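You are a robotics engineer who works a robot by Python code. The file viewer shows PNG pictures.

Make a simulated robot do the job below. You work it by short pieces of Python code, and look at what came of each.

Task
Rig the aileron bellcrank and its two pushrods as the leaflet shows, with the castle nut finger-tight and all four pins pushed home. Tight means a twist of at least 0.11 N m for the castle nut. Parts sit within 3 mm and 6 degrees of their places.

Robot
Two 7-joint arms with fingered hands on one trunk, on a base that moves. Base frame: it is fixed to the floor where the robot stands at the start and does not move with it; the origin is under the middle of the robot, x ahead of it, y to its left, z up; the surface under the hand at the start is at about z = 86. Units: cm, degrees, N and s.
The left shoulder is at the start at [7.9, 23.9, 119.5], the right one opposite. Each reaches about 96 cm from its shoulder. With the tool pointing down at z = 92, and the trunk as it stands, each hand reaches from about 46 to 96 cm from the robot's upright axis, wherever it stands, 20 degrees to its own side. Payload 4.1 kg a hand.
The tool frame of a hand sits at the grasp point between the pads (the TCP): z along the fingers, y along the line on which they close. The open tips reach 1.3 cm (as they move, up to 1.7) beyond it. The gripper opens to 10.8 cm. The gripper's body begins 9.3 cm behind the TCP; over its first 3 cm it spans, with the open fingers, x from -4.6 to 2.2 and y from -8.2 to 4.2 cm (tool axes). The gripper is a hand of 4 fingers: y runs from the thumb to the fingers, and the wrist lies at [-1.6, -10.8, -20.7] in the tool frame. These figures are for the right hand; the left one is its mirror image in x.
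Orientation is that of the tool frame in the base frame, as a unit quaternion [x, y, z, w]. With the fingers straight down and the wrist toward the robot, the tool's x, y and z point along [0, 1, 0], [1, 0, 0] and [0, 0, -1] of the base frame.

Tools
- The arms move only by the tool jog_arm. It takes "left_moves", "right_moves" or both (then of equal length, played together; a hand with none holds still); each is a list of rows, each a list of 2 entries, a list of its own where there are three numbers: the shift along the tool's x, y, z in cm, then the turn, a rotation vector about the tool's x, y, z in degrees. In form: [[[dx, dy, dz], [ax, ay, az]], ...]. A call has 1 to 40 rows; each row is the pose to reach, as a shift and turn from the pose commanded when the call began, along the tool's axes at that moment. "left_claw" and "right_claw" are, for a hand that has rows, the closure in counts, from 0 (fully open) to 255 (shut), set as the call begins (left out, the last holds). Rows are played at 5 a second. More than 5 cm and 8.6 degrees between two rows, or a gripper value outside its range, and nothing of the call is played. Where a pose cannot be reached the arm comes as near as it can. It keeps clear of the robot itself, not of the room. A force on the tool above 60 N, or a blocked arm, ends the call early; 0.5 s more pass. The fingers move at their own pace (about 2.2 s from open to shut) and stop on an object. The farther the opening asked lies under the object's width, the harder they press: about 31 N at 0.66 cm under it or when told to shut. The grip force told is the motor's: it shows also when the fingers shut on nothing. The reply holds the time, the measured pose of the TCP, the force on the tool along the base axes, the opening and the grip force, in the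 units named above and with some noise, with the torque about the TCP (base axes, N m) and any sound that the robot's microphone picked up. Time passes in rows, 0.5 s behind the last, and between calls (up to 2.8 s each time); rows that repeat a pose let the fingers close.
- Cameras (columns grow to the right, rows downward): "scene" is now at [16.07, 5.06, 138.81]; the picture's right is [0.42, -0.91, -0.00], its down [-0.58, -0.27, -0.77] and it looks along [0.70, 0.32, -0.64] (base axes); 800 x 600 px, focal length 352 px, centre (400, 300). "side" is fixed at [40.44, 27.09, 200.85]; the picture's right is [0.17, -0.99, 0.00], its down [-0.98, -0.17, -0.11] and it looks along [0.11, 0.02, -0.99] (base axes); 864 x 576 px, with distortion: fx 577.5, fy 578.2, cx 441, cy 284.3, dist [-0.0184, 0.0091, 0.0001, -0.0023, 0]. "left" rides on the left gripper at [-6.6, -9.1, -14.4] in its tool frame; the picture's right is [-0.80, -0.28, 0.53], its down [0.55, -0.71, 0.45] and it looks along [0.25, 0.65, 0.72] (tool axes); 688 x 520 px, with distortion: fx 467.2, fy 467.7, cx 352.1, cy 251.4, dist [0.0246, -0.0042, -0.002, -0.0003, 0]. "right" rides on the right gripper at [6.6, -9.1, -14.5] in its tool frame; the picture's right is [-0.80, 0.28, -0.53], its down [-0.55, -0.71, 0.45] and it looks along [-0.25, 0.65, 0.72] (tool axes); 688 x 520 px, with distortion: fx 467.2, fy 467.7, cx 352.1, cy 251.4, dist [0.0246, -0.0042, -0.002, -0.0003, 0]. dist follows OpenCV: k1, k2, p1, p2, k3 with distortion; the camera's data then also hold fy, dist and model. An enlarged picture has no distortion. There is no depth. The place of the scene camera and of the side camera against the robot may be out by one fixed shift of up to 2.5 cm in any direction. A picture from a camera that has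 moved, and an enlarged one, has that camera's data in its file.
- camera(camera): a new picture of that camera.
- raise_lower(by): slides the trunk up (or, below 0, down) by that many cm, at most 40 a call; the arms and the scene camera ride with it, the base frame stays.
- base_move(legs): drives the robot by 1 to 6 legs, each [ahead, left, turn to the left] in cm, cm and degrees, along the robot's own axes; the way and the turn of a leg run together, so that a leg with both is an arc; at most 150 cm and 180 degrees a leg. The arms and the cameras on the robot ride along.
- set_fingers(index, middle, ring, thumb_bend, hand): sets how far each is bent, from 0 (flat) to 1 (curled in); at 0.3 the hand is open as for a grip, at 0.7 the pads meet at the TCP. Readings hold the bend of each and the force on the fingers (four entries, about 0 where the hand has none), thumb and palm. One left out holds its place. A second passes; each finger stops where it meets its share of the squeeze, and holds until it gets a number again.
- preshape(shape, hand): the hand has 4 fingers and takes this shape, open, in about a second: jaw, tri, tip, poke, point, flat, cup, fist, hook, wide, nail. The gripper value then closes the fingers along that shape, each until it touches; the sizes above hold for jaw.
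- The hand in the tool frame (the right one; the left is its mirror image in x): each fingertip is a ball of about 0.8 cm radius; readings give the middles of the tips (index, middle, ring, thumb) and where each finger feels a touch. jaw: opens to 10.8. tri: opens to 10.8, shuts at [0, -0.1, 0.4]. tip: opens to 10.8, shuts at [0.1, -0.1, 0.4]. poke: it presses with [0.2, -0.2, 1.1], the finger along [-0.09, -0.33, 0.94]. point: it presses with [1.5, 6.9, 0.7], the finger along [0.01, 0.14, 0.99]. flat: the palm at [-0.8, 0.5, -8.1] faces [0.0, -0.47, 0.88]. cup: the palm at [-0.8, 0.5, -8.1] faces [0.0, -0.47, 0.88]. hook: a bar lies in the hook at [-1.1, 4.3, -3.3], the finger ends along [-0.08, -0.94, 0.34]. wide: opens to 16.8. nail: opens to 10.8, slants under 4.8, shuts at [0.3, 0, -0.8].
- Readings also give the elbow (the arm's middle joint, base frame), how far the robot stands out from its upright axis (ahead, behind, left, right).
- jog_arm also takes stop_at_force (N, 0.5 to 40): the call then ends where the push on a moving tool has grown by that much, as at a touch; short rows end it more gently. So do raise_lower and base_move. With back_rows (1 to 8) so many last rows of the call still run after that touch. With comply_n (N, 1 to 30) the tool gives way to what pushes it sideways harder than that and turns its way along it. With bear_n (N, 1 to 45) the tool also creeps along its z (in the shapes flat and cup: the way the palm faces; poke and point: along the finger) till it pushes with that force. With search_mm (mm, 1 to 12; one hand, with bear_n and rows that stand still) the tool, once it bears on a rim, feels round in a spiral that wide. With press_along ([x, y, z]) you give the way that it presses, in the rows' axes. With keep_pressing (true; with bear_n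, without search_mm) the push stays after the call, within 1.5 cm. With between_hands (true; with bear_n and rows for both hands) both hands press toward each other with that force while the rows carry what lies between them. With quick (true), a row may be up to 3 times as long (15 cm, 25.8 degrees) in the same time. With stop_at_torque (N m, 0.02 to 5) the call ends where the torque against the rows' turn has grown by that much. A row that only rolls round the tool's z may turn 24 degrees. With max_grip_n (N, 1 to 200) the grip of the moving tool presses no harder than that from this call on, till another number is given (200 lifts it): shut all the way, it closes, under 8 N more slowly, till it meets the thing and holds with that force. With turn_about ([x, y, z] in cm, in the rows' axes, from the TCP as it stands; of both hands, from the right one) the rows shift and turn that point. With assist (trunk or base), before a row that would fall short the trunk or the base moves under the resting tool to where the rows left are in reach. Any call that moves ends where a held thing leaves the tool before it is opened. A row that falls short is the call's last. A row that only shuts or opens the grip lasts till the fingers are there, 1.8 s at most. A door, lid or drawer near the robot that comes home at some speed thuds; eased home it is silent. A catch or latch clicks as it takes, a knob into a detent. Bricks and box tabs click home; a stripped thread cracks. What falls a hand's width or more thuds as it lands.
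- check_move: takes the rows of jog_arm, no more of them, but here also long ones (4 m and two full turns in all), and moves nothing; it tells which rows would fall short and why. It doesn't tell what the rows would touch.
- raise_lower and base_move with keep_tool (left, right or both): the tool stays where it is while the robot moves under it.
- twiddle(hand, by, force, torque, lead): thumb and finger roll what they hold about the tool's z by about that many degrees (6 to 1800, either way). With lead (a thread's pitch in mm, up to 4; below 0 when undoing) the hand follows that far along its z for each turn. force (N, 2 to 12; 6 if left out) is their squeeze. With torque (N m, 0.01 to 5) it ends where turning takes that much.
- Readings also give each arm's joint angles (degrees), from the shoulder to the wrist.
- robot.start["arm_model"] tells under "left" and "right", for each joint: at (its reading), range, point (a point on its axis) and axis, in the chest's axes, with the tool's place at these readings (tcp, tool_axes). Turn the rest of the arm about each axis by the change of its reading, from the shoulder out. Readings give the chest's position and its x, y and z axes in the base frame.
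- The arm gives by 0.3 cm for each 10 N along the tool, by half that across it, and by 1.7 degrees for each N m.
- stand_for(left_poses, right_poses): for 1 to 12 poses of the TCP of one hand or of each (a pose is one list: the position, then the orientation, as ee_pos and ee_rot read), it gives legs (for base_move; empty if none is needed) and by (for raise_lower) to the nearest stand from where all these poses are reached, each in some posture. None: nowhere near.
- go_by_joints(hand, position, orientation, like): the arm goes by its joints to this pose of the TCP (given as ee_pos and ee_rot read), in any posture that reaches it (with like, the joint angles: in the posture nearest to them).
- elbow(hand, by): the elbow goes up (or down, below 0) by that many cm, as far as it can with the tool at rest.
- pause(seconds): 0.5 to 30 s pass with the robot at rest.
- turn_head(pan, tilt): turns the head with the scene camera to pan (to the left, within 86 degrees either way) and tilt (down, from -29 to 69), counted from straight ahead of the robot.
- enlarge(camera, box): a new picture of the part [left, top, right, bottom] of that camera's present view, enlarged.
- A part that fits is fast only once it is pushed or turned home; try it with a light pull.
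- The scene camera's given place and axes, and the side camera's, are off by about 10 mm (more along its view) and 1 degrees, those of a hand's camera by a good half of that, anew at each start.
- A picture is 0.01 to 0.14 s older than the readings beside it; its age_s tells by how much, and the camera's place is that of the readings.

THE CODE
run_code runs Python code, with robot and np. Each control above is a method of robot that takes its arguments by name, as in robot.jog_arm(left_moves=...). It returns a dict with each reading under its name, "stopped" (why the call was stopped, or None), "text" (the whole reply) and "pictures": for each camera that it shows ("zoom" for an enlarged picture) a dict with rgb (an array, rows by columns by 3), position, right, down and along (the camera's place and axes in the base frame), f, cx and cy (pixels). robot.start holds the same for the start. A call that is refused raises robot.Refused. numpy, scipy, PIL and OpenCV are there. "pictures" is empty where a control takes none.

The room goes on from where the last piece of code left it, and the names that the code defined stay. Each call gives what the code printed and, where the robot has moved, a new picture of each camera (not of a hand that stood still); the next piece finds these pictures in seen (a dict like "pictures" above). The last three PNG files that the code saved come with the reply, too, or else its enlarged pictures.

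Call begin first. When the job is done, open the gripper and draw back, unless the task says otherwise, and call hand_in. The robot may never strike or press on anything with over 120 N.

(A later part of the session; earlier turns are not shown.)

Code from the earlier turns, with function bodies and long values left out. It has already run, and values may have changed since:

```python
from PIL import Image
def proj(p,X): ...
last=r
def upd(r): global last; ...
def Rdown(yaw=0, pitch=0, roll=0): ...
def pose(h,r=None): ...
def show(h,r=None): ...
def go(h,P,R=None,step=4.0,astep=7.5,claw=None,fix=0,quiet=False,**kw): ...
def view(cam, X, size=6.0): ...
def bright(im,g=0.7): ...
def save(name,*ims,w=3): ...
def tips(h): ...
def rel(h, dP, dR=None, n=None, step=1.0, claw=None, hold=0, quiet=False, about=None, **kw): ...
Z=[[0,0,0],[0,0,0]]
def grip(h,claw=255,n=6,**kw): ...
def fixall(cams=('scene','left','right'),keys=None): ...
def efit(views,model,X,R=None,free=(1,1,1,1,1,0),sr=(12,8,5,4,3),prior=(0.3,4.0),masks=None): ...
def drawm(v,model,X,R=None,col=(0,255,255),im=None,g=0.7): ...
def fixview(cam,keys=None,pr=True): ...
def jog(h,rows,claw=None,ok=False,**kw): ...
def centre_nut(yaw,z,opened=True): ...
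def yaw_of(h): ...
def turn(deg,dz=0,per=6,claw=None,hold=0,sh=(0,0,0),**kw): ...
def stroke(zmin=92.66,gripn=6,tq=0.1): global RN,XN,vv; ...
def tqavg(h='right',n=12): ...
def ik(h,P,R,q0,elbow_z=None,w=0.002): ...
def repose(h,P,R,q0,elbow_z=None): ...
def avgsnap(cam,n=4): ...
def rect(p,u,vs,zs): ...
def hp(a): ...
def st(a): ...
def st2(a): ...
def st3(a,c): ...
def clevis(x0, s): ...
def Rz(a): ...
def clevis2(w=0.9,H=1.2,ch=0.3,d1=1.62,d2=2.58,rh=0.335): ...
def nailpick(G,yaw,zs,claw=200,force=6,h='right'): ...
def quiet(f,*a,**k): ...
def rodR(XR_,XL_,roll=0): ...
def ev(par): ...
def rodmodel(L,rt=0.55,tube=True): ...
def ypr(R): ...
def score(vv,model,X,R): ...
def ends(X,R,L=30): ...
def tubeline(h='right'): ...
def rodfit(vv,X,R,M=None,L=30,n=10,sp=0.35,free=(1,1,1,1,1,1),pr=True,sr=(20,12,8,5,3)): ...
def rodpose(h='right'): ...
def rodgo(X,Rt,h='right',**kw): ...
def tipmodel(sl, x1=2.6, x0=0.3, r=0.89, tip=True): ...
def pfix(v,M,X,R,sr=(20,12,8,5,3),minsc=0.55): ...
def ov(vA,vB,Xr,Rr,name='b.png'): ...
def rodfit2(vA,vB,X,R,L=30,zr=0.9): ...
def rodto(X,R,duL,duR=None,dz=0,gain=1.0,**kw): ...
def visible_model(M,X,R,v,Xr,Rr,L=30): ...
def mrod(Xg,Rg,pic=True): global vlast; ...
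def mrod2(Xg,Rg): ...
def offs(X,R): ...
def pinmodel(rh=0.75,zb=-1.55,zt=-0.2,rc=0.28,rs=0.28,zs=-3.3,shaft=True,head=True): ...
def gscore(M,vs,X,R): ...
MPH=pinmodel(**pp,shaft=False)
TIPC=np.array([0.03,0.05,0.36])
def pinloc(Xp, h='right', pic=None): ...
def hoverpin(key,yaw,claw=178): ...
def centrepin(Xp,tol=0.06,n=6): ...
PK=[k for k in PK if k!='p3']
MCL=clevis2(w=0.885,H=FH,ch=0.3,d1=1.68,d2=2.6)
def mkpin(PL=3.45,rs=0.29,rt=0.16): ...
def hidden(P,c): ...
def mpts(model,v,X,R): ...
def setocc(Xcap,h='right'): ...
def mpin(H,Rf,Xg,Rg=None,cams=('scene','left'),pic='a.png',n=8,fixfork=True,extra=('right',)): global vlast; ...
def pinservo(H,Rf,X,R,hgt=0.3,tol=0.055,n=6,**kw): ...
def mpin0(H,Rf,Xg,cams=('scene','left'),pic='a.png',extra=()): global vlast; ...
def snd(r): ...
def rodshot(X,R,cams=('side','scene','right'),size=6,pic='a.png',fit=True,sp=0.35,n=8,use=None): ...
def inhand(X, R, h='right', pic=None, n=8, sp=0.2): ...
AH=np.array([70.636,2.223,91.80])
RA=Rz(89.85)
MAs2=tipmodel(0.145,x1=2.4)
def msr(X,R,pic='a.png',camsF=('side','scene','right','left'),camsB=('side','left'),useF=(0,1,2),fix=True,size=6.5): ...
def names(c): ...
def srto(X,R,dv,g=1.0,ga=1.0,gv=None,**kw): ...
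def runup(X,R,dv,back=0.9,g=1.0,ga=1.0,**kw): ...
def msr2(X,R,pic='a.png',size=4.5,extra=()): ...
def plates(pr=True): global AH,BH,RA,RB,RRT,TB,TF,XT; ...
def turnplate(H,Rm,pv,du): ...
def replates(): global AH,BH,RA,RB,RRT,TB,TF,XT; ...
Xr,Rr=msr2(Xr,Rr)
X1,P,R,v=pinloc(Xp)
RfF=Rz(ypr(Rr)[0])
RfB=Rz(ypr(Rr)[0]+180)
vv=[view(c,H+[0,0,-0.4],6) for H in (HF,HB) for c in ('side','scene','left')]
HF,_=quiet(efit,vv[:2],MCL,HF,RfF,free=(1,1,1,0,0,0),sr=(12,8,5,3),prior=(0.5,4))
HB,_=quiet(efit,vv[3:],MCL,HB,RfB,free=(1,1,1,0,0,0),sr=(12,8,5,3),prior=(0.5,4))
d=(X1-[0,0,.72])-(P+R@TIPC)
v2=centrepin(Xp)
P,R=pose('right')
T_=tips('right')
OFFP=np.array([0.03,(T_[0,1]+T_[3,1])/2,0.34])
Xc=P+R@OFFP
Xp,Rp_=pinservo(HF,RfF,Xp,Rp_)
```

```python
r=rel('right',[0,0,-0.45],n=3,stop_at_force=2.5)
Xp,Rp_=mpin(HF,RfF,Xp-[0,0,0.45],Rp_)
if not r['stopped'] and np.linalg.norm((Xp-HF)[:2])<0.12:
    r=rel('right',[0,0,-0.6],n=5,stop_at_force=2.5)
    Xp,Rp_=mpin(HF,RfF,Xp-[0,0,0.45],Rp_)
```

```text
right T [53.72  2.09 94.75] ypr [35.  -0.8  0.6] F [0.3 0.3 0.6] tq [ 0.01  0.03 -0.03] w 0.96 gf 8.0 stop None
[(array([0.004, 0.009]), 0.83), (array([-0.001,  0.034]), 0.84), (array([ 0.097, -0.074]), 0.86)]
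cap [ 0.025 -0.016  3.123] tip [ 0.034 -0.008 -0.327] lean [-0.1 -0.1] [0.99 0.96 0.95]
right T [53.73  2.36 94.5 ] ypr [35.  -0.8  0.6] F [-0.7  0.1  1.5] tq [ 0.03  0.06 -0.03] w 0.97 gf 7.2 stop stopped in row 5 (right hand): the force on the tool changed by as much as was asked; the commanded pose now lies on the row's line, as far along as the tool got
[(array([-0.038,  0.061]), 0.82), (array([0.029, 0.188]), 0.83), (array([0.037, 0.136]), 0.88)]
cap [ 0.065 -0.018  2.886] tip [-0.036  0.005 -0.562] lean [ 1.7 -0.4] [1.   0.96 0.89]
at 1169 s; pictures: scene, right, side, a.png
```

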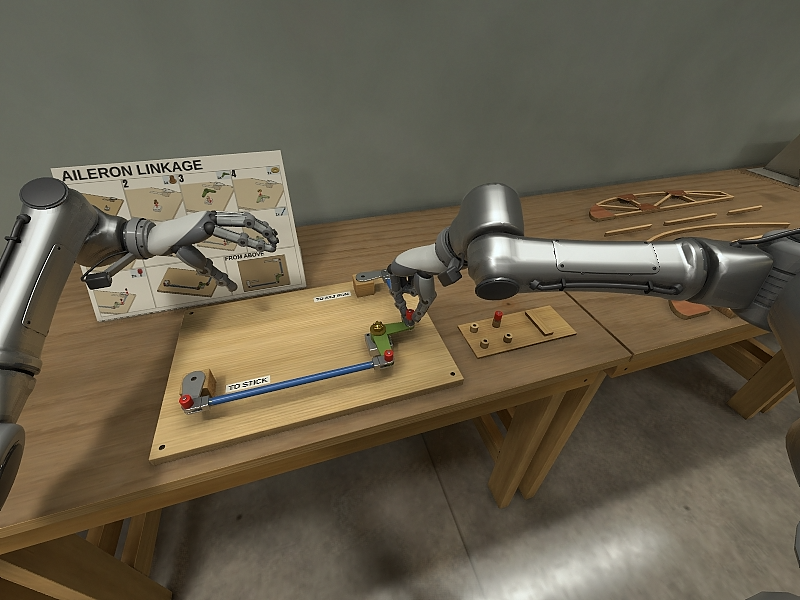

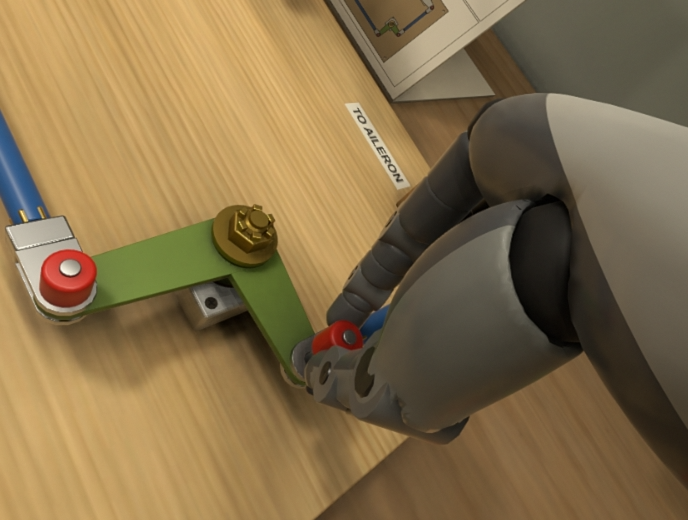

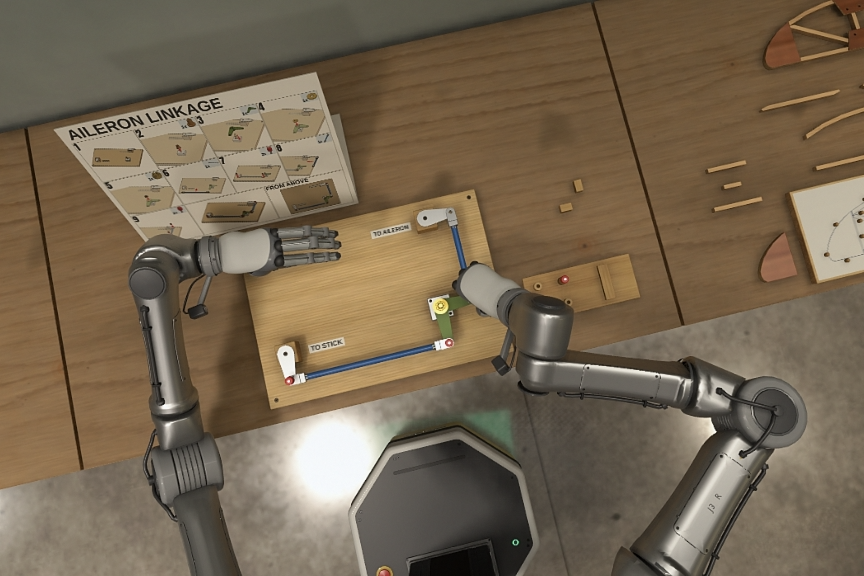

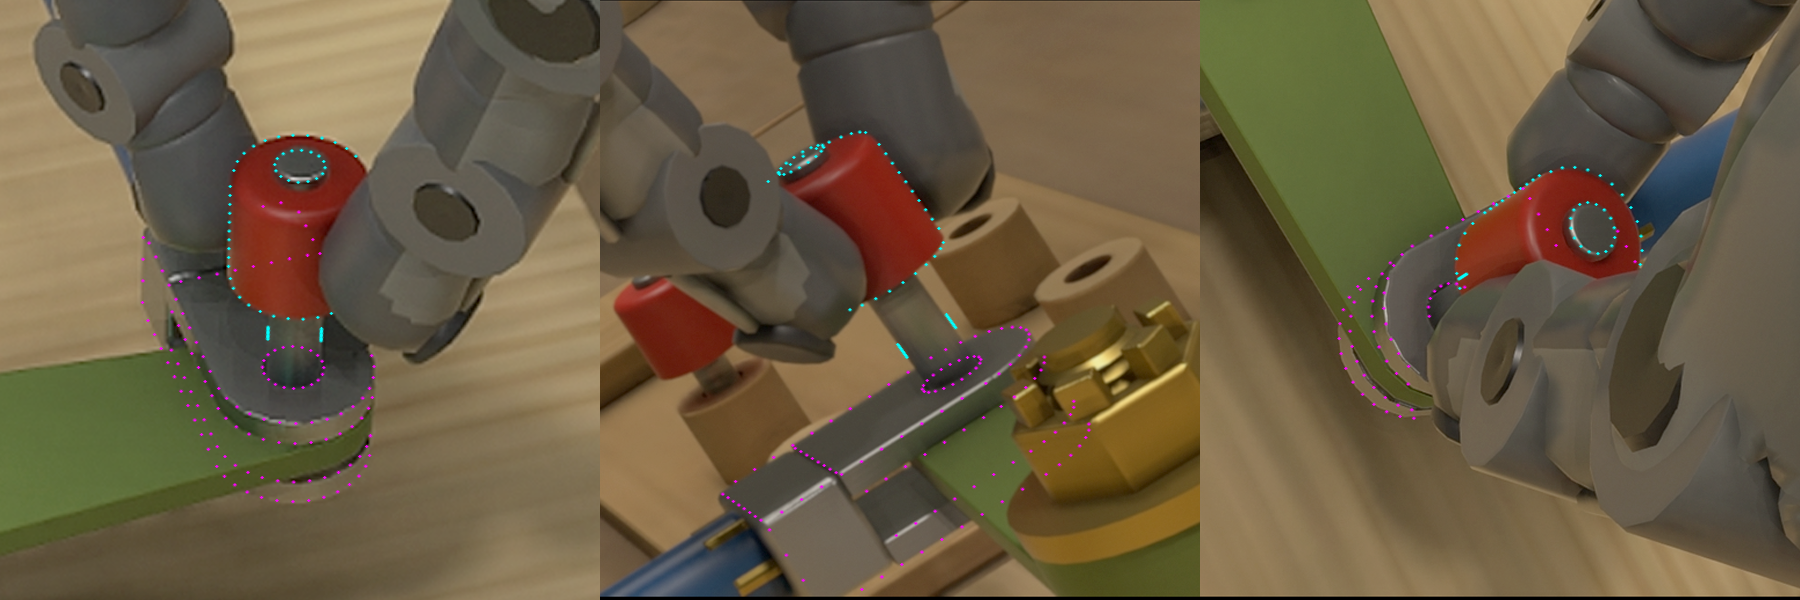

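```python
grip('right',255,4,max_grip_n=13)
r=rel('right',[-0.02,0.0,-1.25],n=9,stop_at_force=9)
Xp,Rp_=mpin0(HF,RfF,HF+[0,0,2.1],extra=('right',))
save('b.png',view('side',HB,4.5))
```

```text
right T [53.73  2.35 94.5 ] ypr [35.  -0.8  0.6] F [-0.4 -0.2  0.5] tq [-0.01  0.03  0.02] w 0.88 gf 12.7 stop None
   tips [[0.11, 1.03, 0.41], [-0.03, -1.44, 0.31]] [11.9, 0.0, 0.0, 0.0, 12.3, 0.1]
right T [53.71  2.28 93.6 ] ypr [35.1 -0.9  0.5] F [-0.1 -0.4  6.7] tq [0.03 0.01 0.01] w 0.97 gf 13.2 stop None
[(array([0.006, 0.098]), 0.6), (array([0.057, 0.308]), 0.81), (array([-0.065, -0.048]), 0.55)] cap [0.004 0.184 2.126] gap 0.576 lean [ 1.9 -2.2] [0.84 0.75 0.75]
at 1173 s; pictures: scene, right, side, a.png, b.png
```

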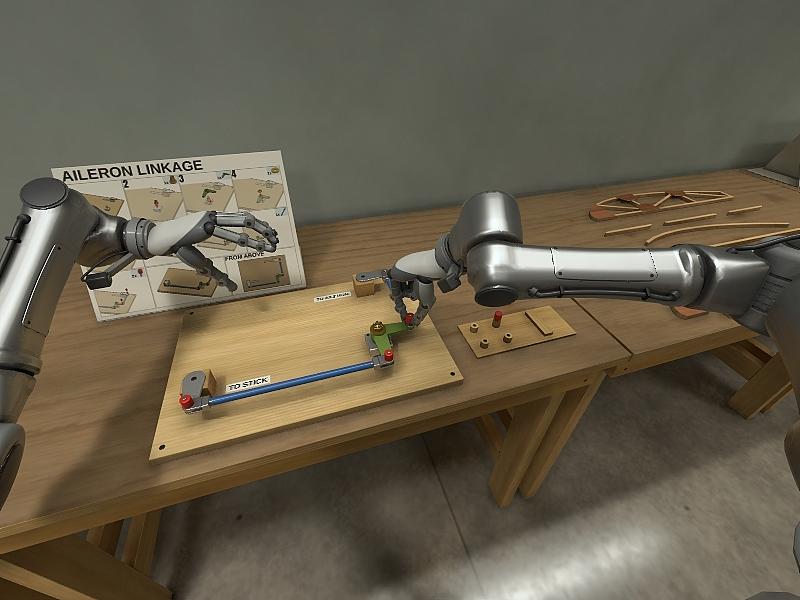

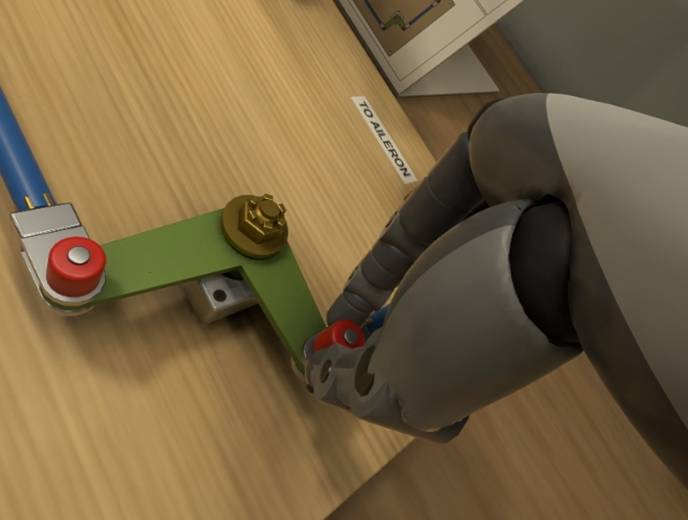

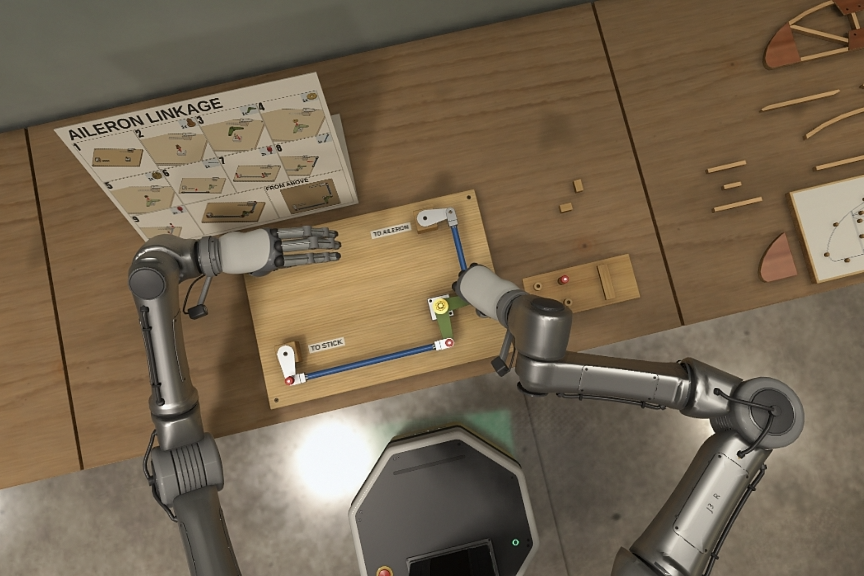

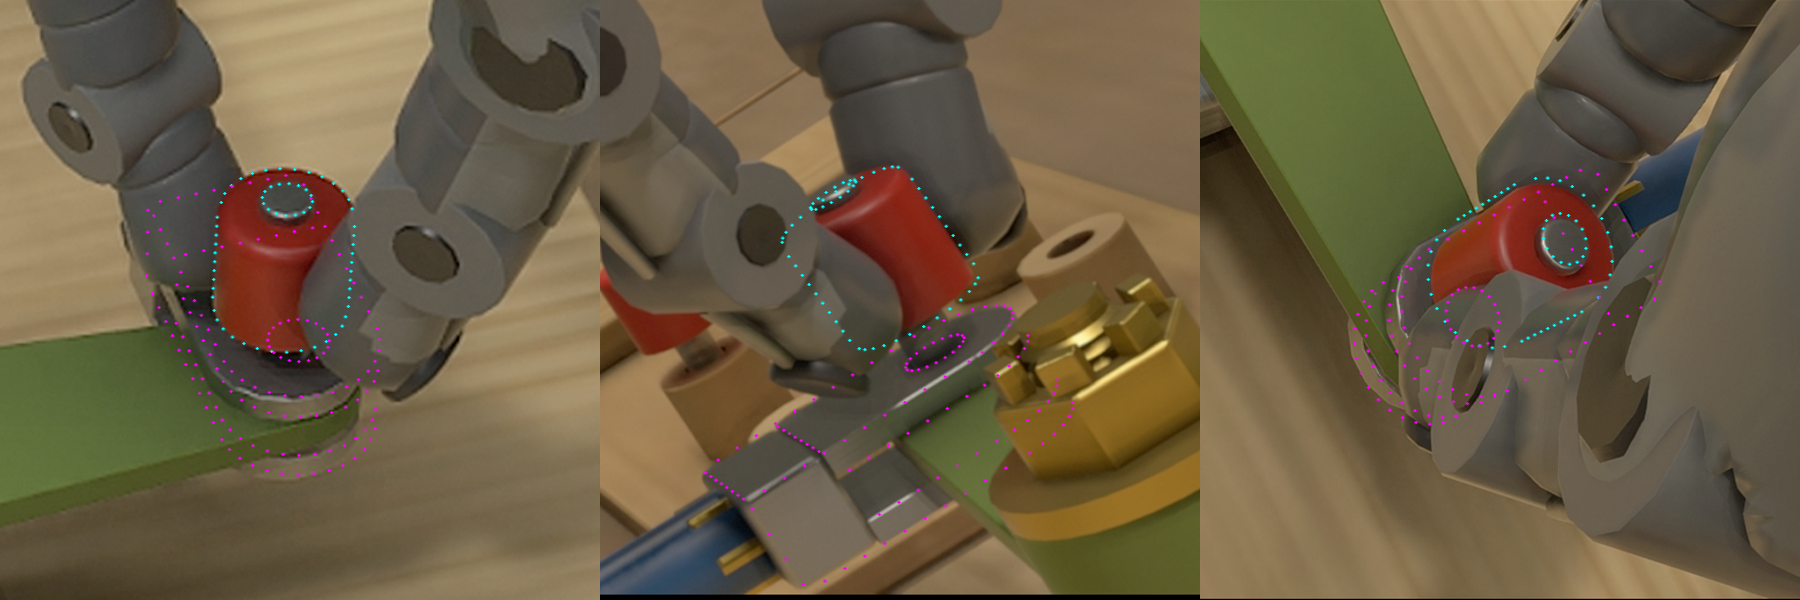

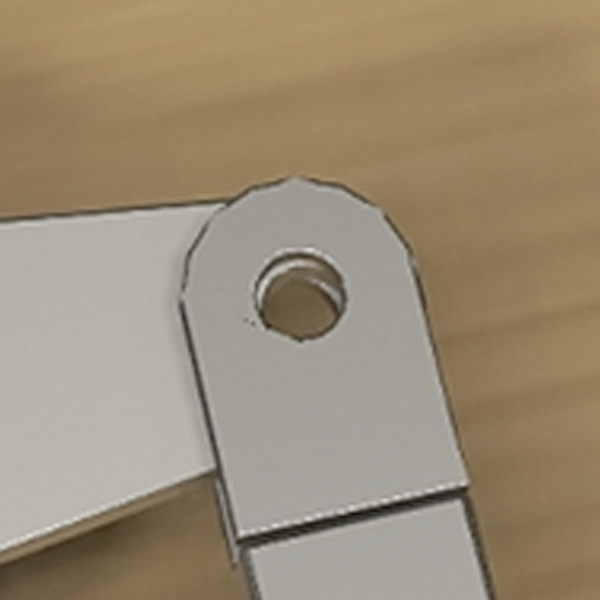

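```python
rel('right',[0,0,0.2],n=2)
grip('right',178,6)
rel('right',[0,0,5],step=1)
r=upd(robot.preshape(shape='poke',hand='right'))
jog('right',[Z]*6); print(tips('right')[0])
fixall(['scene','left'])
PB=np.array([0.37,0.02,0.29]); Rk=Rdown(45,-28)
Xp,Rp_=mpin0(HF,RfF,HF+[0,0,2.1])
go('right',Xp+[0,0,3.0]-Rk@PB,Rk,step=1.5,astep=5)
go('right',Xp+[0,0,1.3]-Rk@PB,Rk,step=0.5,astep=5,stop_at_force=3)
print(tips('right')[0]); fixall(['scene','left'])
def ballview(Xp,cams=('scene','left','right'),h=1.3):
    ims=[]
    for c in cams:
        v=view(c,Xp,7); im=Image.fromarray(bright(v['rgb'],0.75)); dr=ImageDraw.Draw(im)
        a=proj(v,Xp); b=proj(v,Xp+[0,0,2.5]); dr.line([tuple(a),tuple(b)],fill=(0,255,255))
        q=proj(v,Xp+[0,0,h]); rr=0.82*600/7; dr.ellipse([q[0]-rr,q[1]-rr,q[0]+rr,q[1]+rr],outline=(255,255,0)); ims.append(np.array(im))
    save('b.png',*ims)
from PIL import ImageDraw
ballview(Xp)
```

```text
right T [53.67  2.3  93.62] ypr [35.  -0.9  0.5] F [ 1.1 -0.7  4.6] tq [ 0.05 -0.03  0.04] w 0.98 gf 13.0 stop None
right T [53.68  2.27 93.63] ypr [35.1 -0.9  0.5] F [-0.1  0.   0.4] tq [ 0.    0.01 -0.02] w 3.12 gf 0.1 stop None
   tips [[0.06, 2.45, 0.4], [-0.21, -2.43, 0.33]] [0.0, 0.0, 0.0, 0.0, 0.1, 0.0]
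right T [53.72  2.25 98.7 ] ypr [35.1 -0.9  0.5] F [ 0.6 -0.2 -0.4] tq [ 0.02  0.04 -0.01] w 3.12 gf 0.1 stop None
[0.32 0.14 0.33]
fix scene ['cFR', 'cBL', 'spiv'] of 3 [-0.051 -0.075 -0.042] [-0.031 -0.003 -0.022] chi 1.7
fix left ['s1'] of 1 [-0.111  0.013  0.013] [-0.003  0.025 -0.054] chi 2.2
[(array([-0.02 ,  0.064]), 0.81), (array([0.048, 0.221]), 0.84)] cap [-0.039  0.003  2.143] gap 0.593 lean [-0.3 -0.7] [1.   0.98]
right T [53.79  1.9  97.27] ypr [ 45.  -27.9   0.1] F [0.3 0.4 1.1] tq [-0.01  0.02 -0.04] w 0.0 gf 0.0 stop None
right T [53.84  1.69 95.84] ypr [ 45.  -27.9   0.1] F [0.5 0.7 0.2] tq [-0.02 -0.   -0.01] w 0.0 gf 0.2 stop None
[0.32 0.14 0.33]
fix scene ['cFR', 'cBL', 'spiv'] of 3 [-0.04  -0.089 -0.039] [-0.022 -0.003 -0.019] chi 1.8
fix left ['s1', 'apiv'] of 2 [-0.118  0.024  0.026] [-0.018 -0.066 -0.097] chi 4.9
at 1184 s; pictures: scene, right, side, a.png, b.png
```

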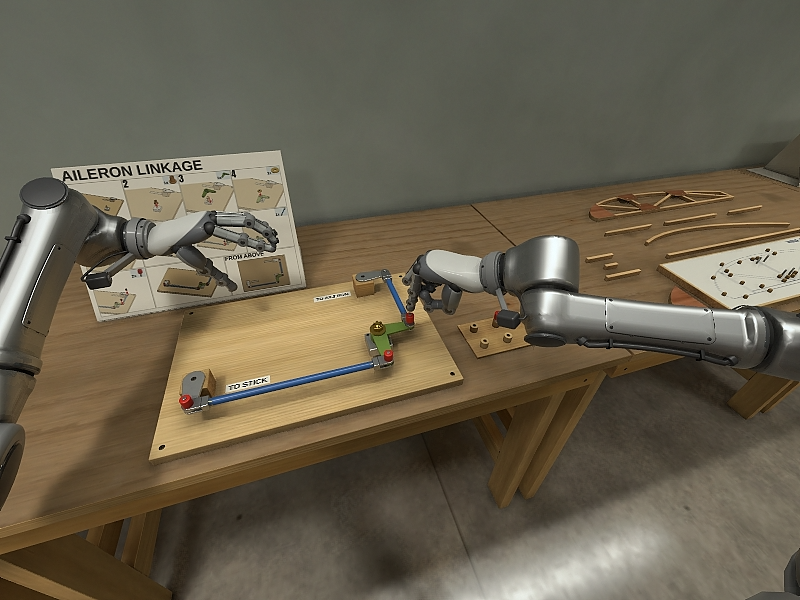

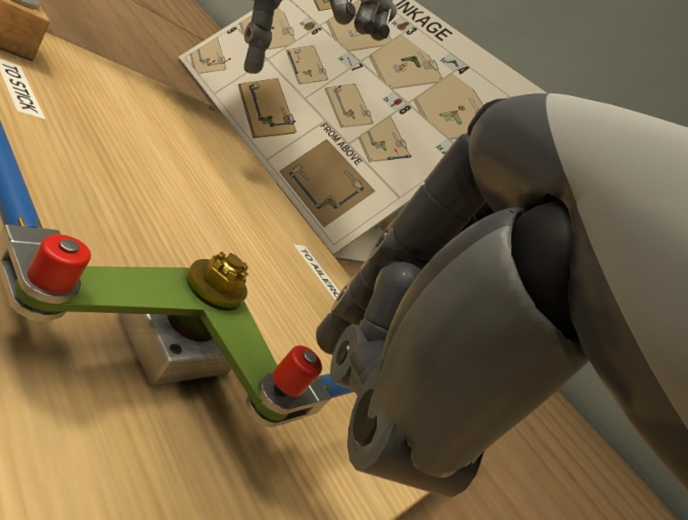

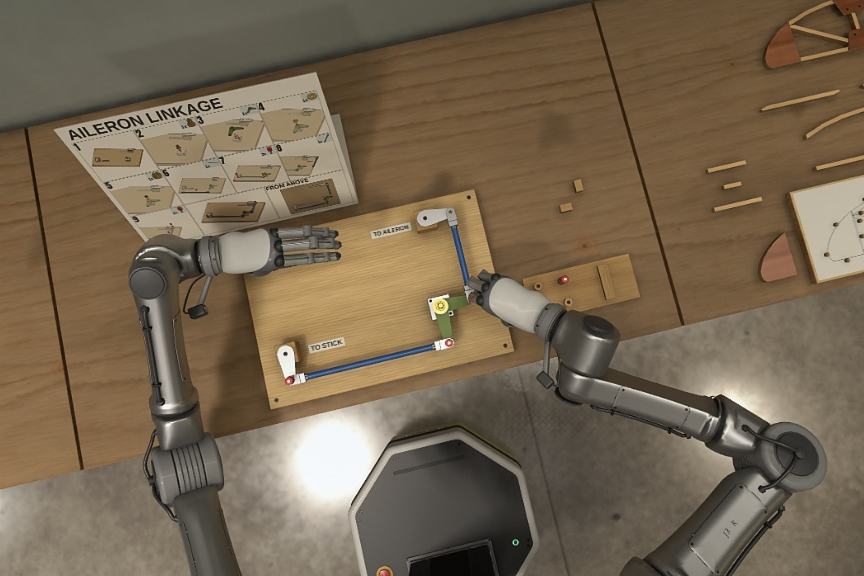

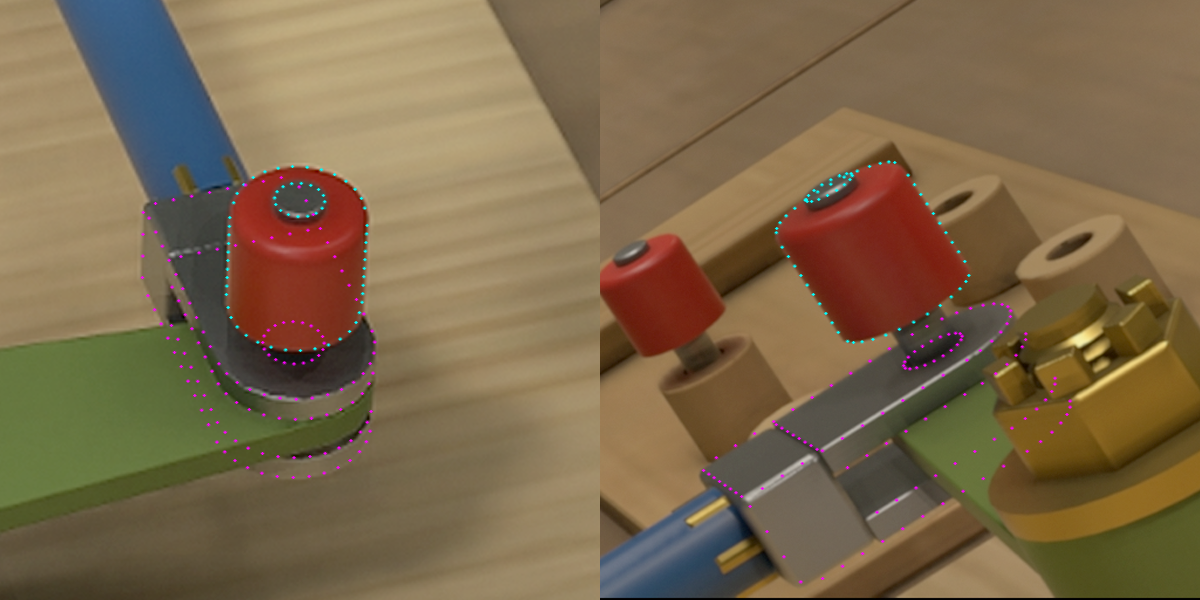

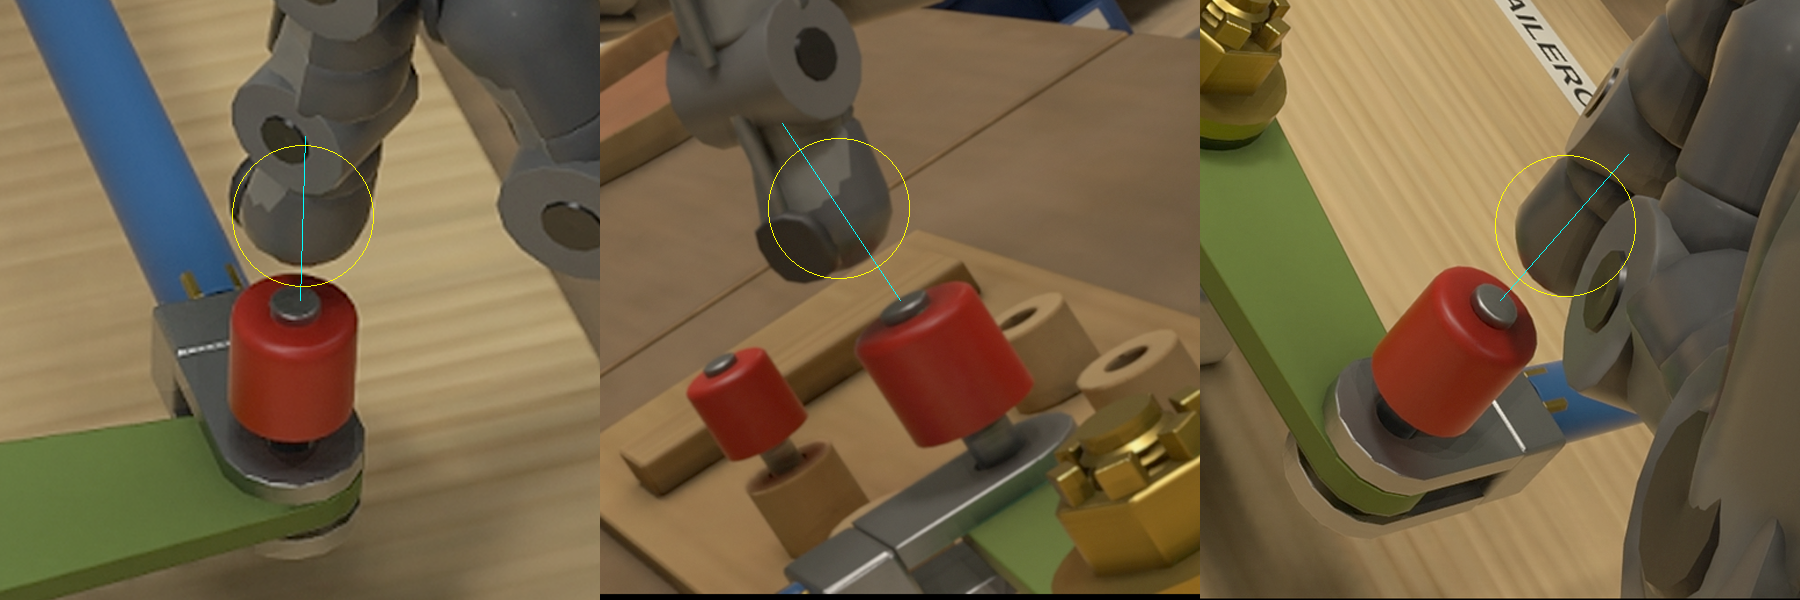

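```python
rel('right',[-0.05,0.06,-0.35],n=2,quiet=True)
r=rel('right',[0,0,-2.3],n=16,stop_at_force=15); print(snd(r))
save('b.png',*[view(c,HF+[0,0,1.6],7) for c in ('scene','left','right')])
print(tips('right')[0])
```

```text
SOUND heard snap
right T [53.75  2.06 94.15] ypr [ 45.1 -28.4   0.1] F [ 0.1 -0.3  5. ] tq [ 0.03 -0.03 -0.03] w 0.0 gf 0.1 stop stopped in row 16 (right hand): the force on the tool changed by as much as was asked; the commanded pose now lies on the row's line, as far along as the tool got
['heard: snap']
[ 0.35 -0.14  0.28]
at 1188 s; pictures: scene, right, side, b.png
```

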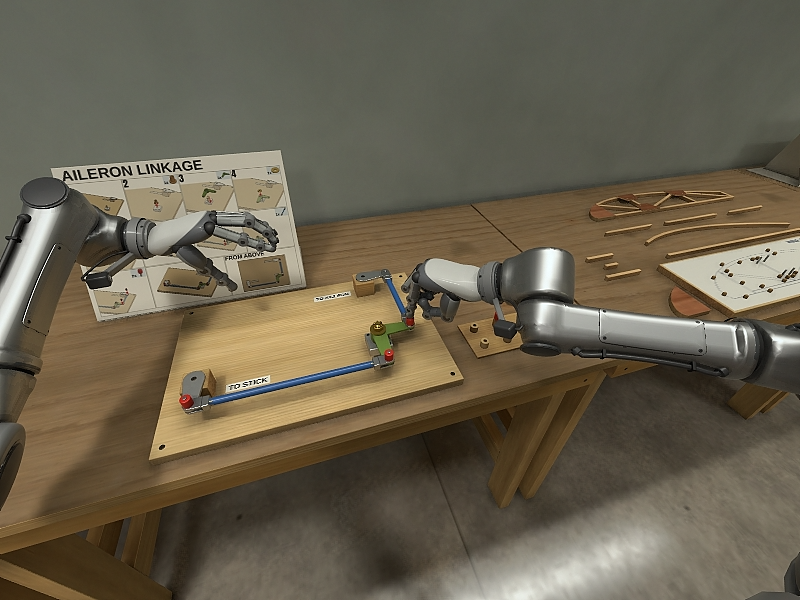

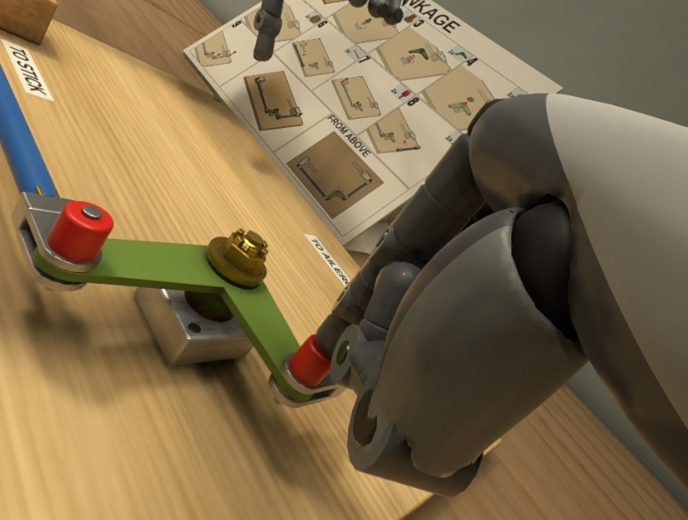

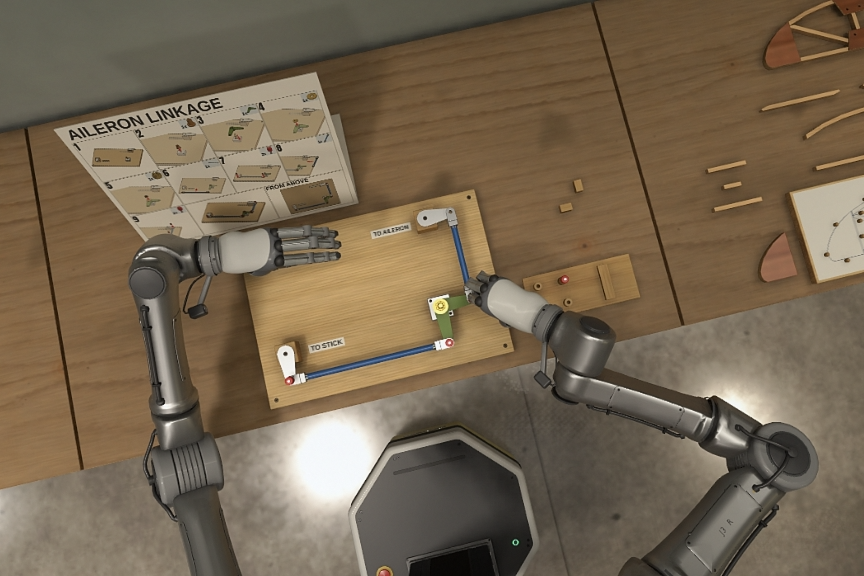

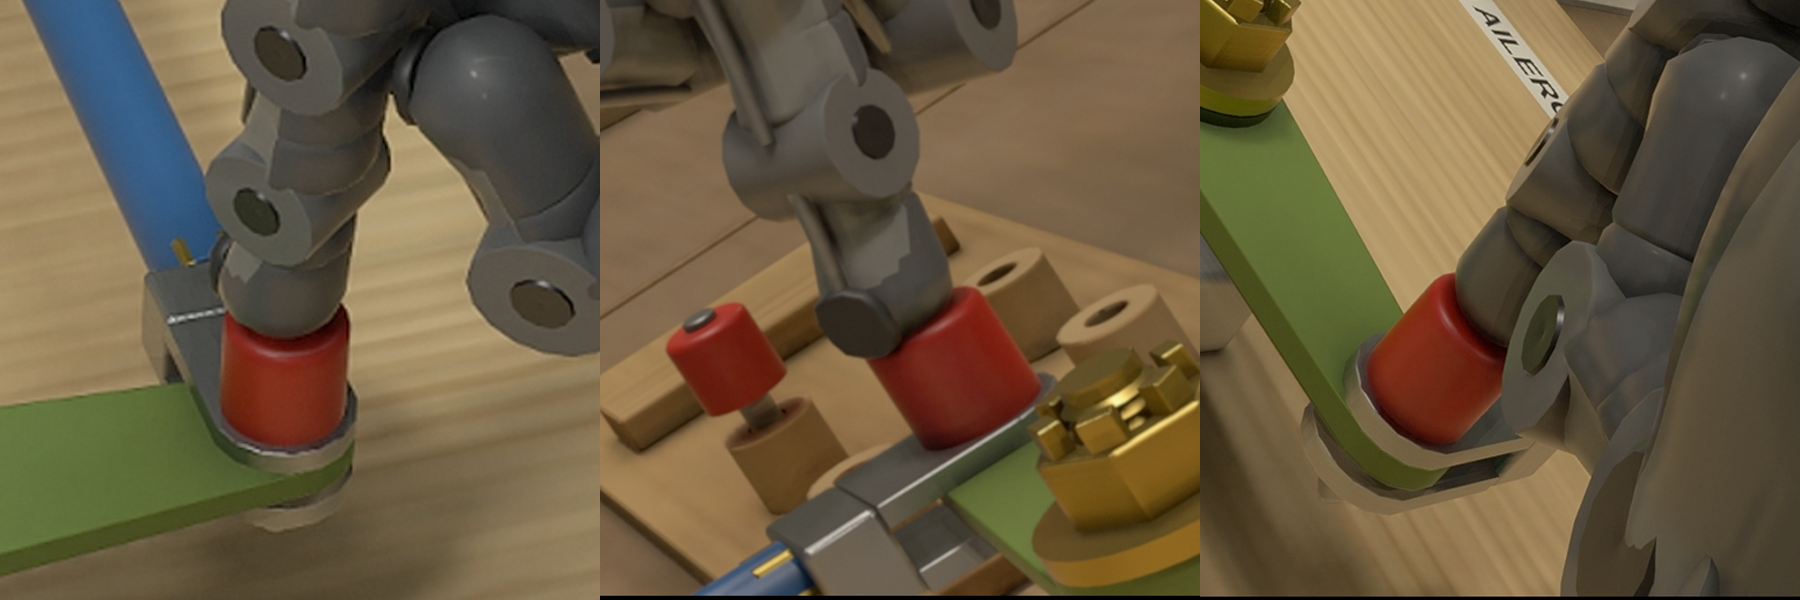

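```python
rel('right',[0,0,5],step=0.8)
fixall(['scene','left'])
Xp,Rp_=mpin0(HF,RfF,HF+[0,0,1.6],pic='b.png')
go('right',[53.3,-14,100],Rdown(35),step=2.5,astep=5)
r=upd(robot.preshape(shape='tip',hand='right')); grip('right',175,6,max_grip_n=8)
Xp,G=hoverpin('p2',35)
fixall(['scene','left'])
vv=[view(c,HB+[0,0,-0.4],5) for c in ('side','scene','left')]
HB,RfB=quiet(efit,vv,MCL,HB,RfB,free=(1,1,1,0,0,1),sr=(12,8,5,3),prior=(0.5,4)); print(HB.round(3),(HB-AH).round(3),ypr(RfB),np.round(score(vv,MCL,HB,RfB),2),plates())
save('a.png',*[drawm(v,MAs2,AH,RA,(255,0,255),drawm(v,MCL,HB,RfB)) for v in vv])
X1,P,R,v=pinloc(Xp)
print('pin',X1.round(3),'P',P.round(2),'in tool',(R.T@(X1-[0,0,.72]-P)).round(2))
save('c.png',drawm(v,MPH,X1,np.eye(3)))
```

```text
right T [53.84  1.79 99.08] ypr [ 45.3 -27.9  -0.2] F [0.2 0.6 0.7] tq [ 0.01  0.01 -0.01] w 0.0 gf 0.0 stop None
fix scene ['cFR', 'cBL', 'spiv'] of 3 [-0.048 -0.096 -0.04 ] [-0.021 -0.002 -0.015] chi 2.1
fix left ['s1', 'apiv'] of 2 [-0.116  0.013  0.03 ] [-0.021 -0.067 -0.097] chi 4.9
[(array([-0.06 ,  0.067]), 0.79), (array([0.031, 0.169]), 0.8)] cap [-0.016 -0.028  1.511] gap -0.039 lean [-0.1 -0.3] [1.   0.99]
right T [ 53.38 -14.11  99.85] ypr [35.3 -0.2  0.1] F [-1.1 -0.2 -0.1] tq [ 0.03 -0.03  0.02] w 0.0 gf 0.1 stop None
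right T [ 53.39 -14.09  99.84] ypr [35.3 -0.2  0.1] F [-0.1 -0.1 -0.1] tq [-0.01 -0.02 -0.01] w 3.58 gf 0.0 stop None
   tips [[0.02, 2.34, 0.36], [-0.28, -2.54, 0.25]] [0.0, 0.1, 0.0, 0.0, 0.0, 0.0]
right T [ 53.21 -16.2   93.94] ypr [34.8  0.1 -0. ] F [ 0.2  0.4 -0.6] tq [-0.    0.02  0.02] w 3.0 gf 0.2 stop None
right T [ 53.31 -16.3   91.6 ] ypr [34.8  0.1  0.1] F [0.6 0.4 0.2] tq [ 0.01 -0.04  0.01] w 3.0 gf 0.0 stop None
fix scene ['cFR', 'cBL', 's1', 'spiv'] of 4 [-0.072 -0.083 -0.041] [-0.024 -0.008 -0.021] chi 2.3
fix left ['s1'] of 1 [-0.131  0.013  0.021] [-0.007  0.03  -0.064] chi 3.0
[70.661  2.229 92.036] [0.025 0.006 0.236] [-0.06  0.    0.  ] [0.94 0.77 0.73] [np.float64(0.05934207682143722), np.float64(-0.03147283588018013)]
pin [ 53.537 -16.343  90.137] P [ 53.55 -16.4   91.51] in tool [0.06 0.03 2.09]
at 1198 s; pictures: scene, right, side, b.png, a.png, c.png
```

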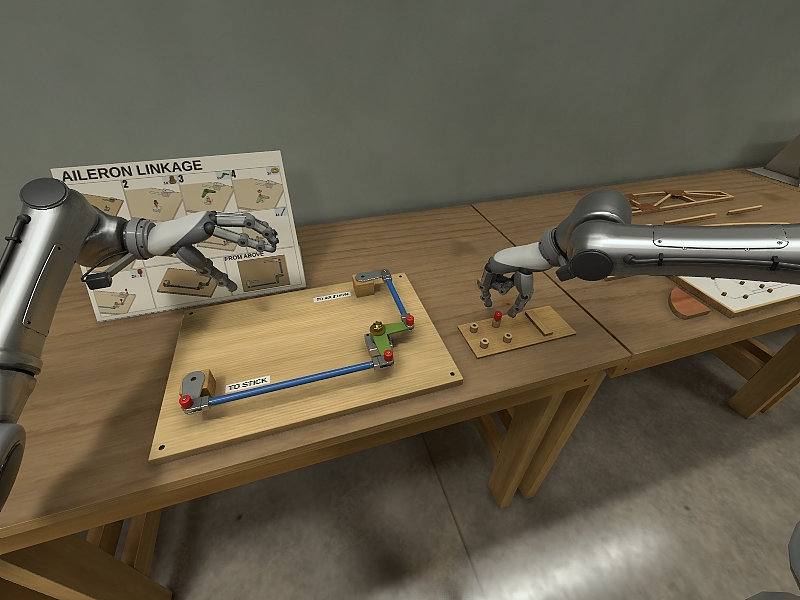

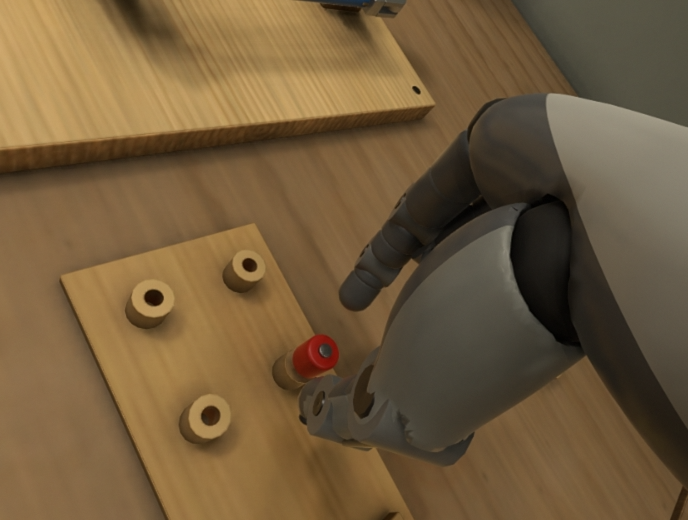

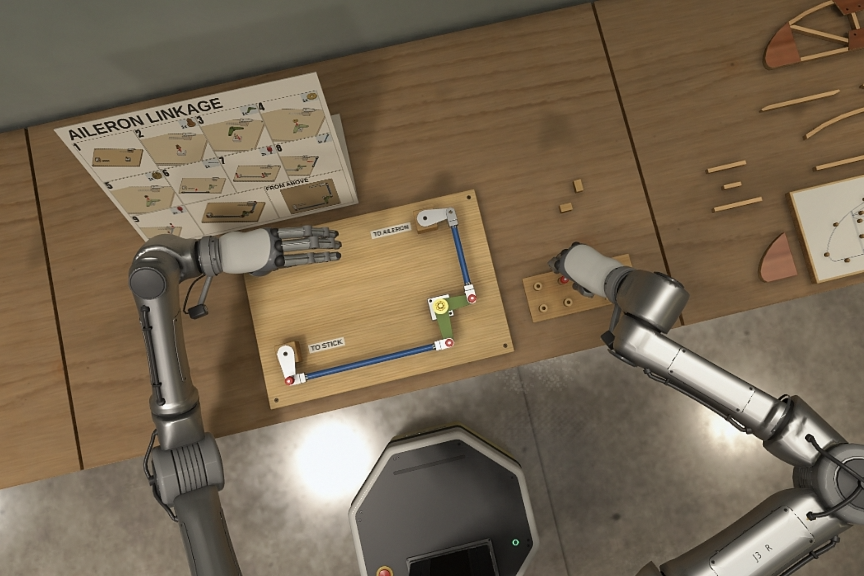

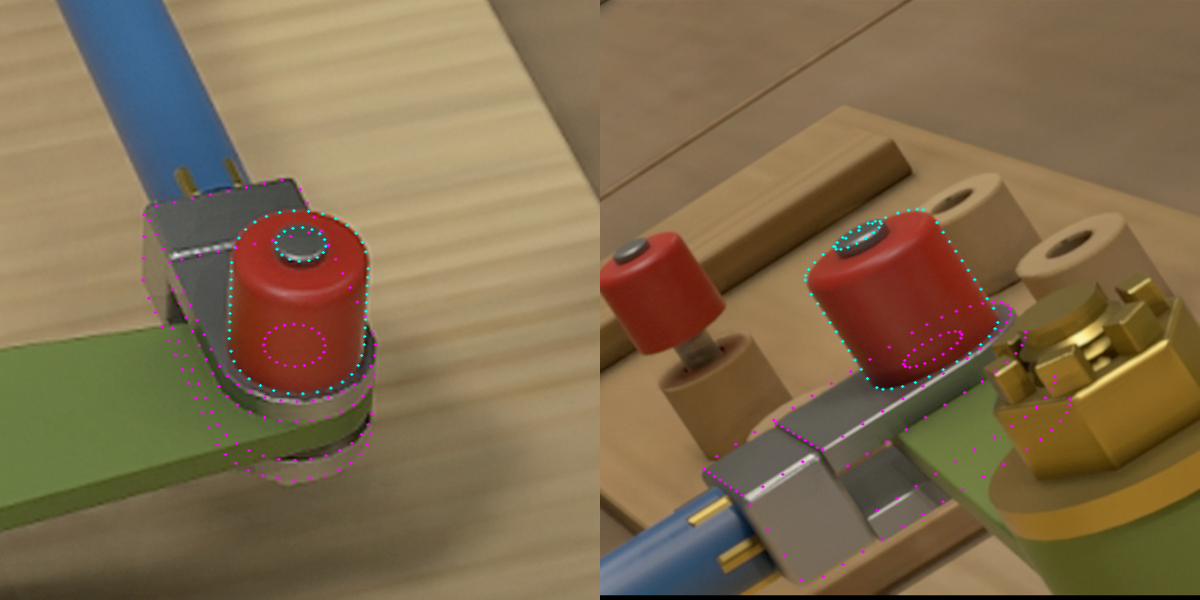

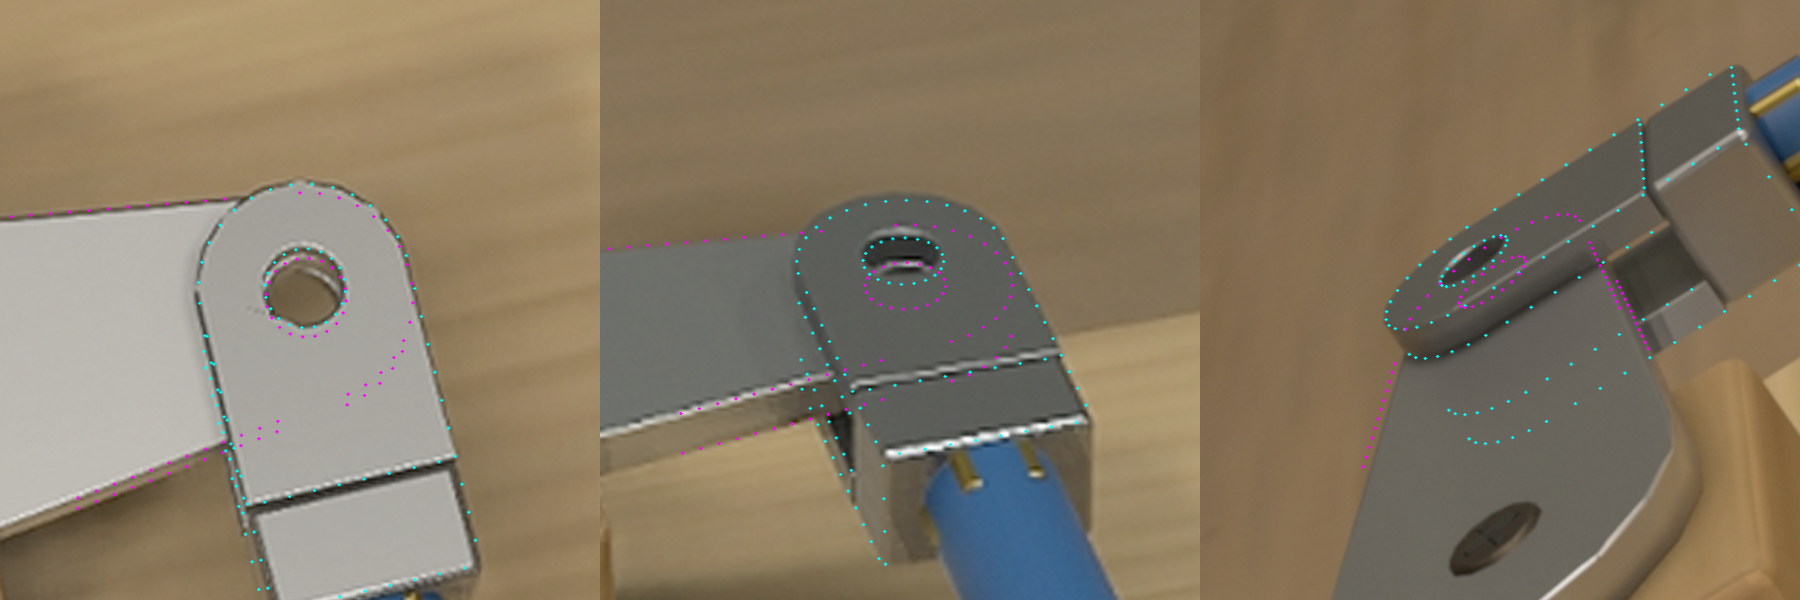

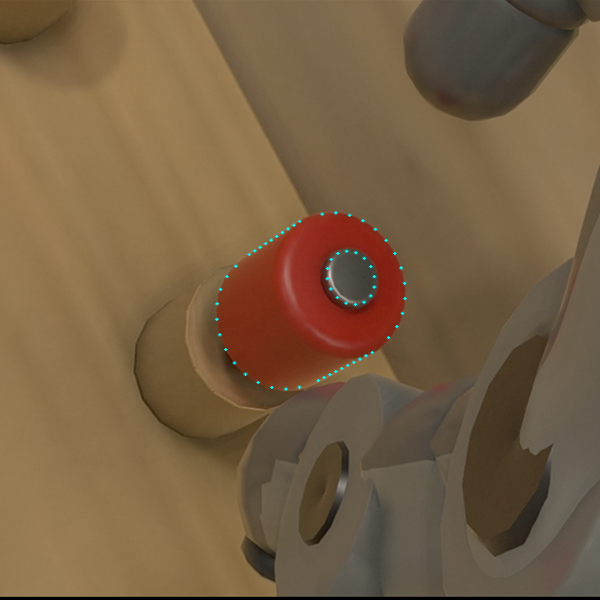

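```python
HB=np.array([70.66,2.232,92.08])
d=(X1-[0,0,.72])-(P+R@TIPC); d[2]=(X1[2]-.72)-(pose('right')[0]+R@TIPC)[2]; print(d.round(2))
rel('right',d*[0.6,0.6,1],step=0.6,stop_at_force=4)
v2=centrepin(Xp)
show('right'); fixview('scene'); va_=view('scene',Xp-[0,0,.7],7)
grip('right',255,8,max_grip_n=8)
rel('right',[0,0,2.6],step=0.4)
PK.remove('p2')
P,R=pose('right'); T_=tips('right'); OFFP=np.array([0.03,(T_[0,1]+T_[3,1])/2,0.34]); print(OFFP,last['right_finger forces'])
Xc=P+R@OFFP
save('b.png',va_,view('scene',Xc-[0,0,.7],7),view('right',Xc-[0,0,.7],7))
```

```text
[-0.04  0.01 -1.82]
right T [ 53.31 -16.33  89.77] ypr [34.8  0.1 -0. ] F [-0.6  0.7  0.4] tq [ 0.01 -0.    0.01] w 3.0 gf 0.2 stop None
  e [ 0.027  0.076 -0.038]
right T [ 53.31 -16.33  89.77] ypr [34.8  0.1 -0. ] F [-0.6  0.7  0.4] tq [ 0.01 -0.    0.01] w 3.0 gf 0.2 stop None
fix scene ['cFR', 'cBL', 's1', 'spiv'] of 4 [-0.037 -0.087 -0.042] [-0.032 -0.002 -0.022] chi 1.8
right T [ 53.3  -16.33  89.78] ypr [34.7  0.1 -0. ] F [0.2 0.  0.1] tq [-0.02 -0.01  0.  ] w 1.04 gf 8.0 stop None
   tips [[0.15, 1.14, 0.38], [-0.07, -1.41, 0.29]] [7.4, 0.0, 0.1, 0.0, 7.4, 0.0]
right T [ 53.16 -16.44  92.37] ypr [34.7  0.1 -0. ] F [0.  0.3 0. ] tq [0.04 0.   0.01] w 1.01 gf 7.6 stop None
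[ 0.03 -0.2   0.34] [7.2, 0.1, 0.1, 0.1, 7.4, 0.0]
at 1204 s; pictures: scene, right, side, b.png
```

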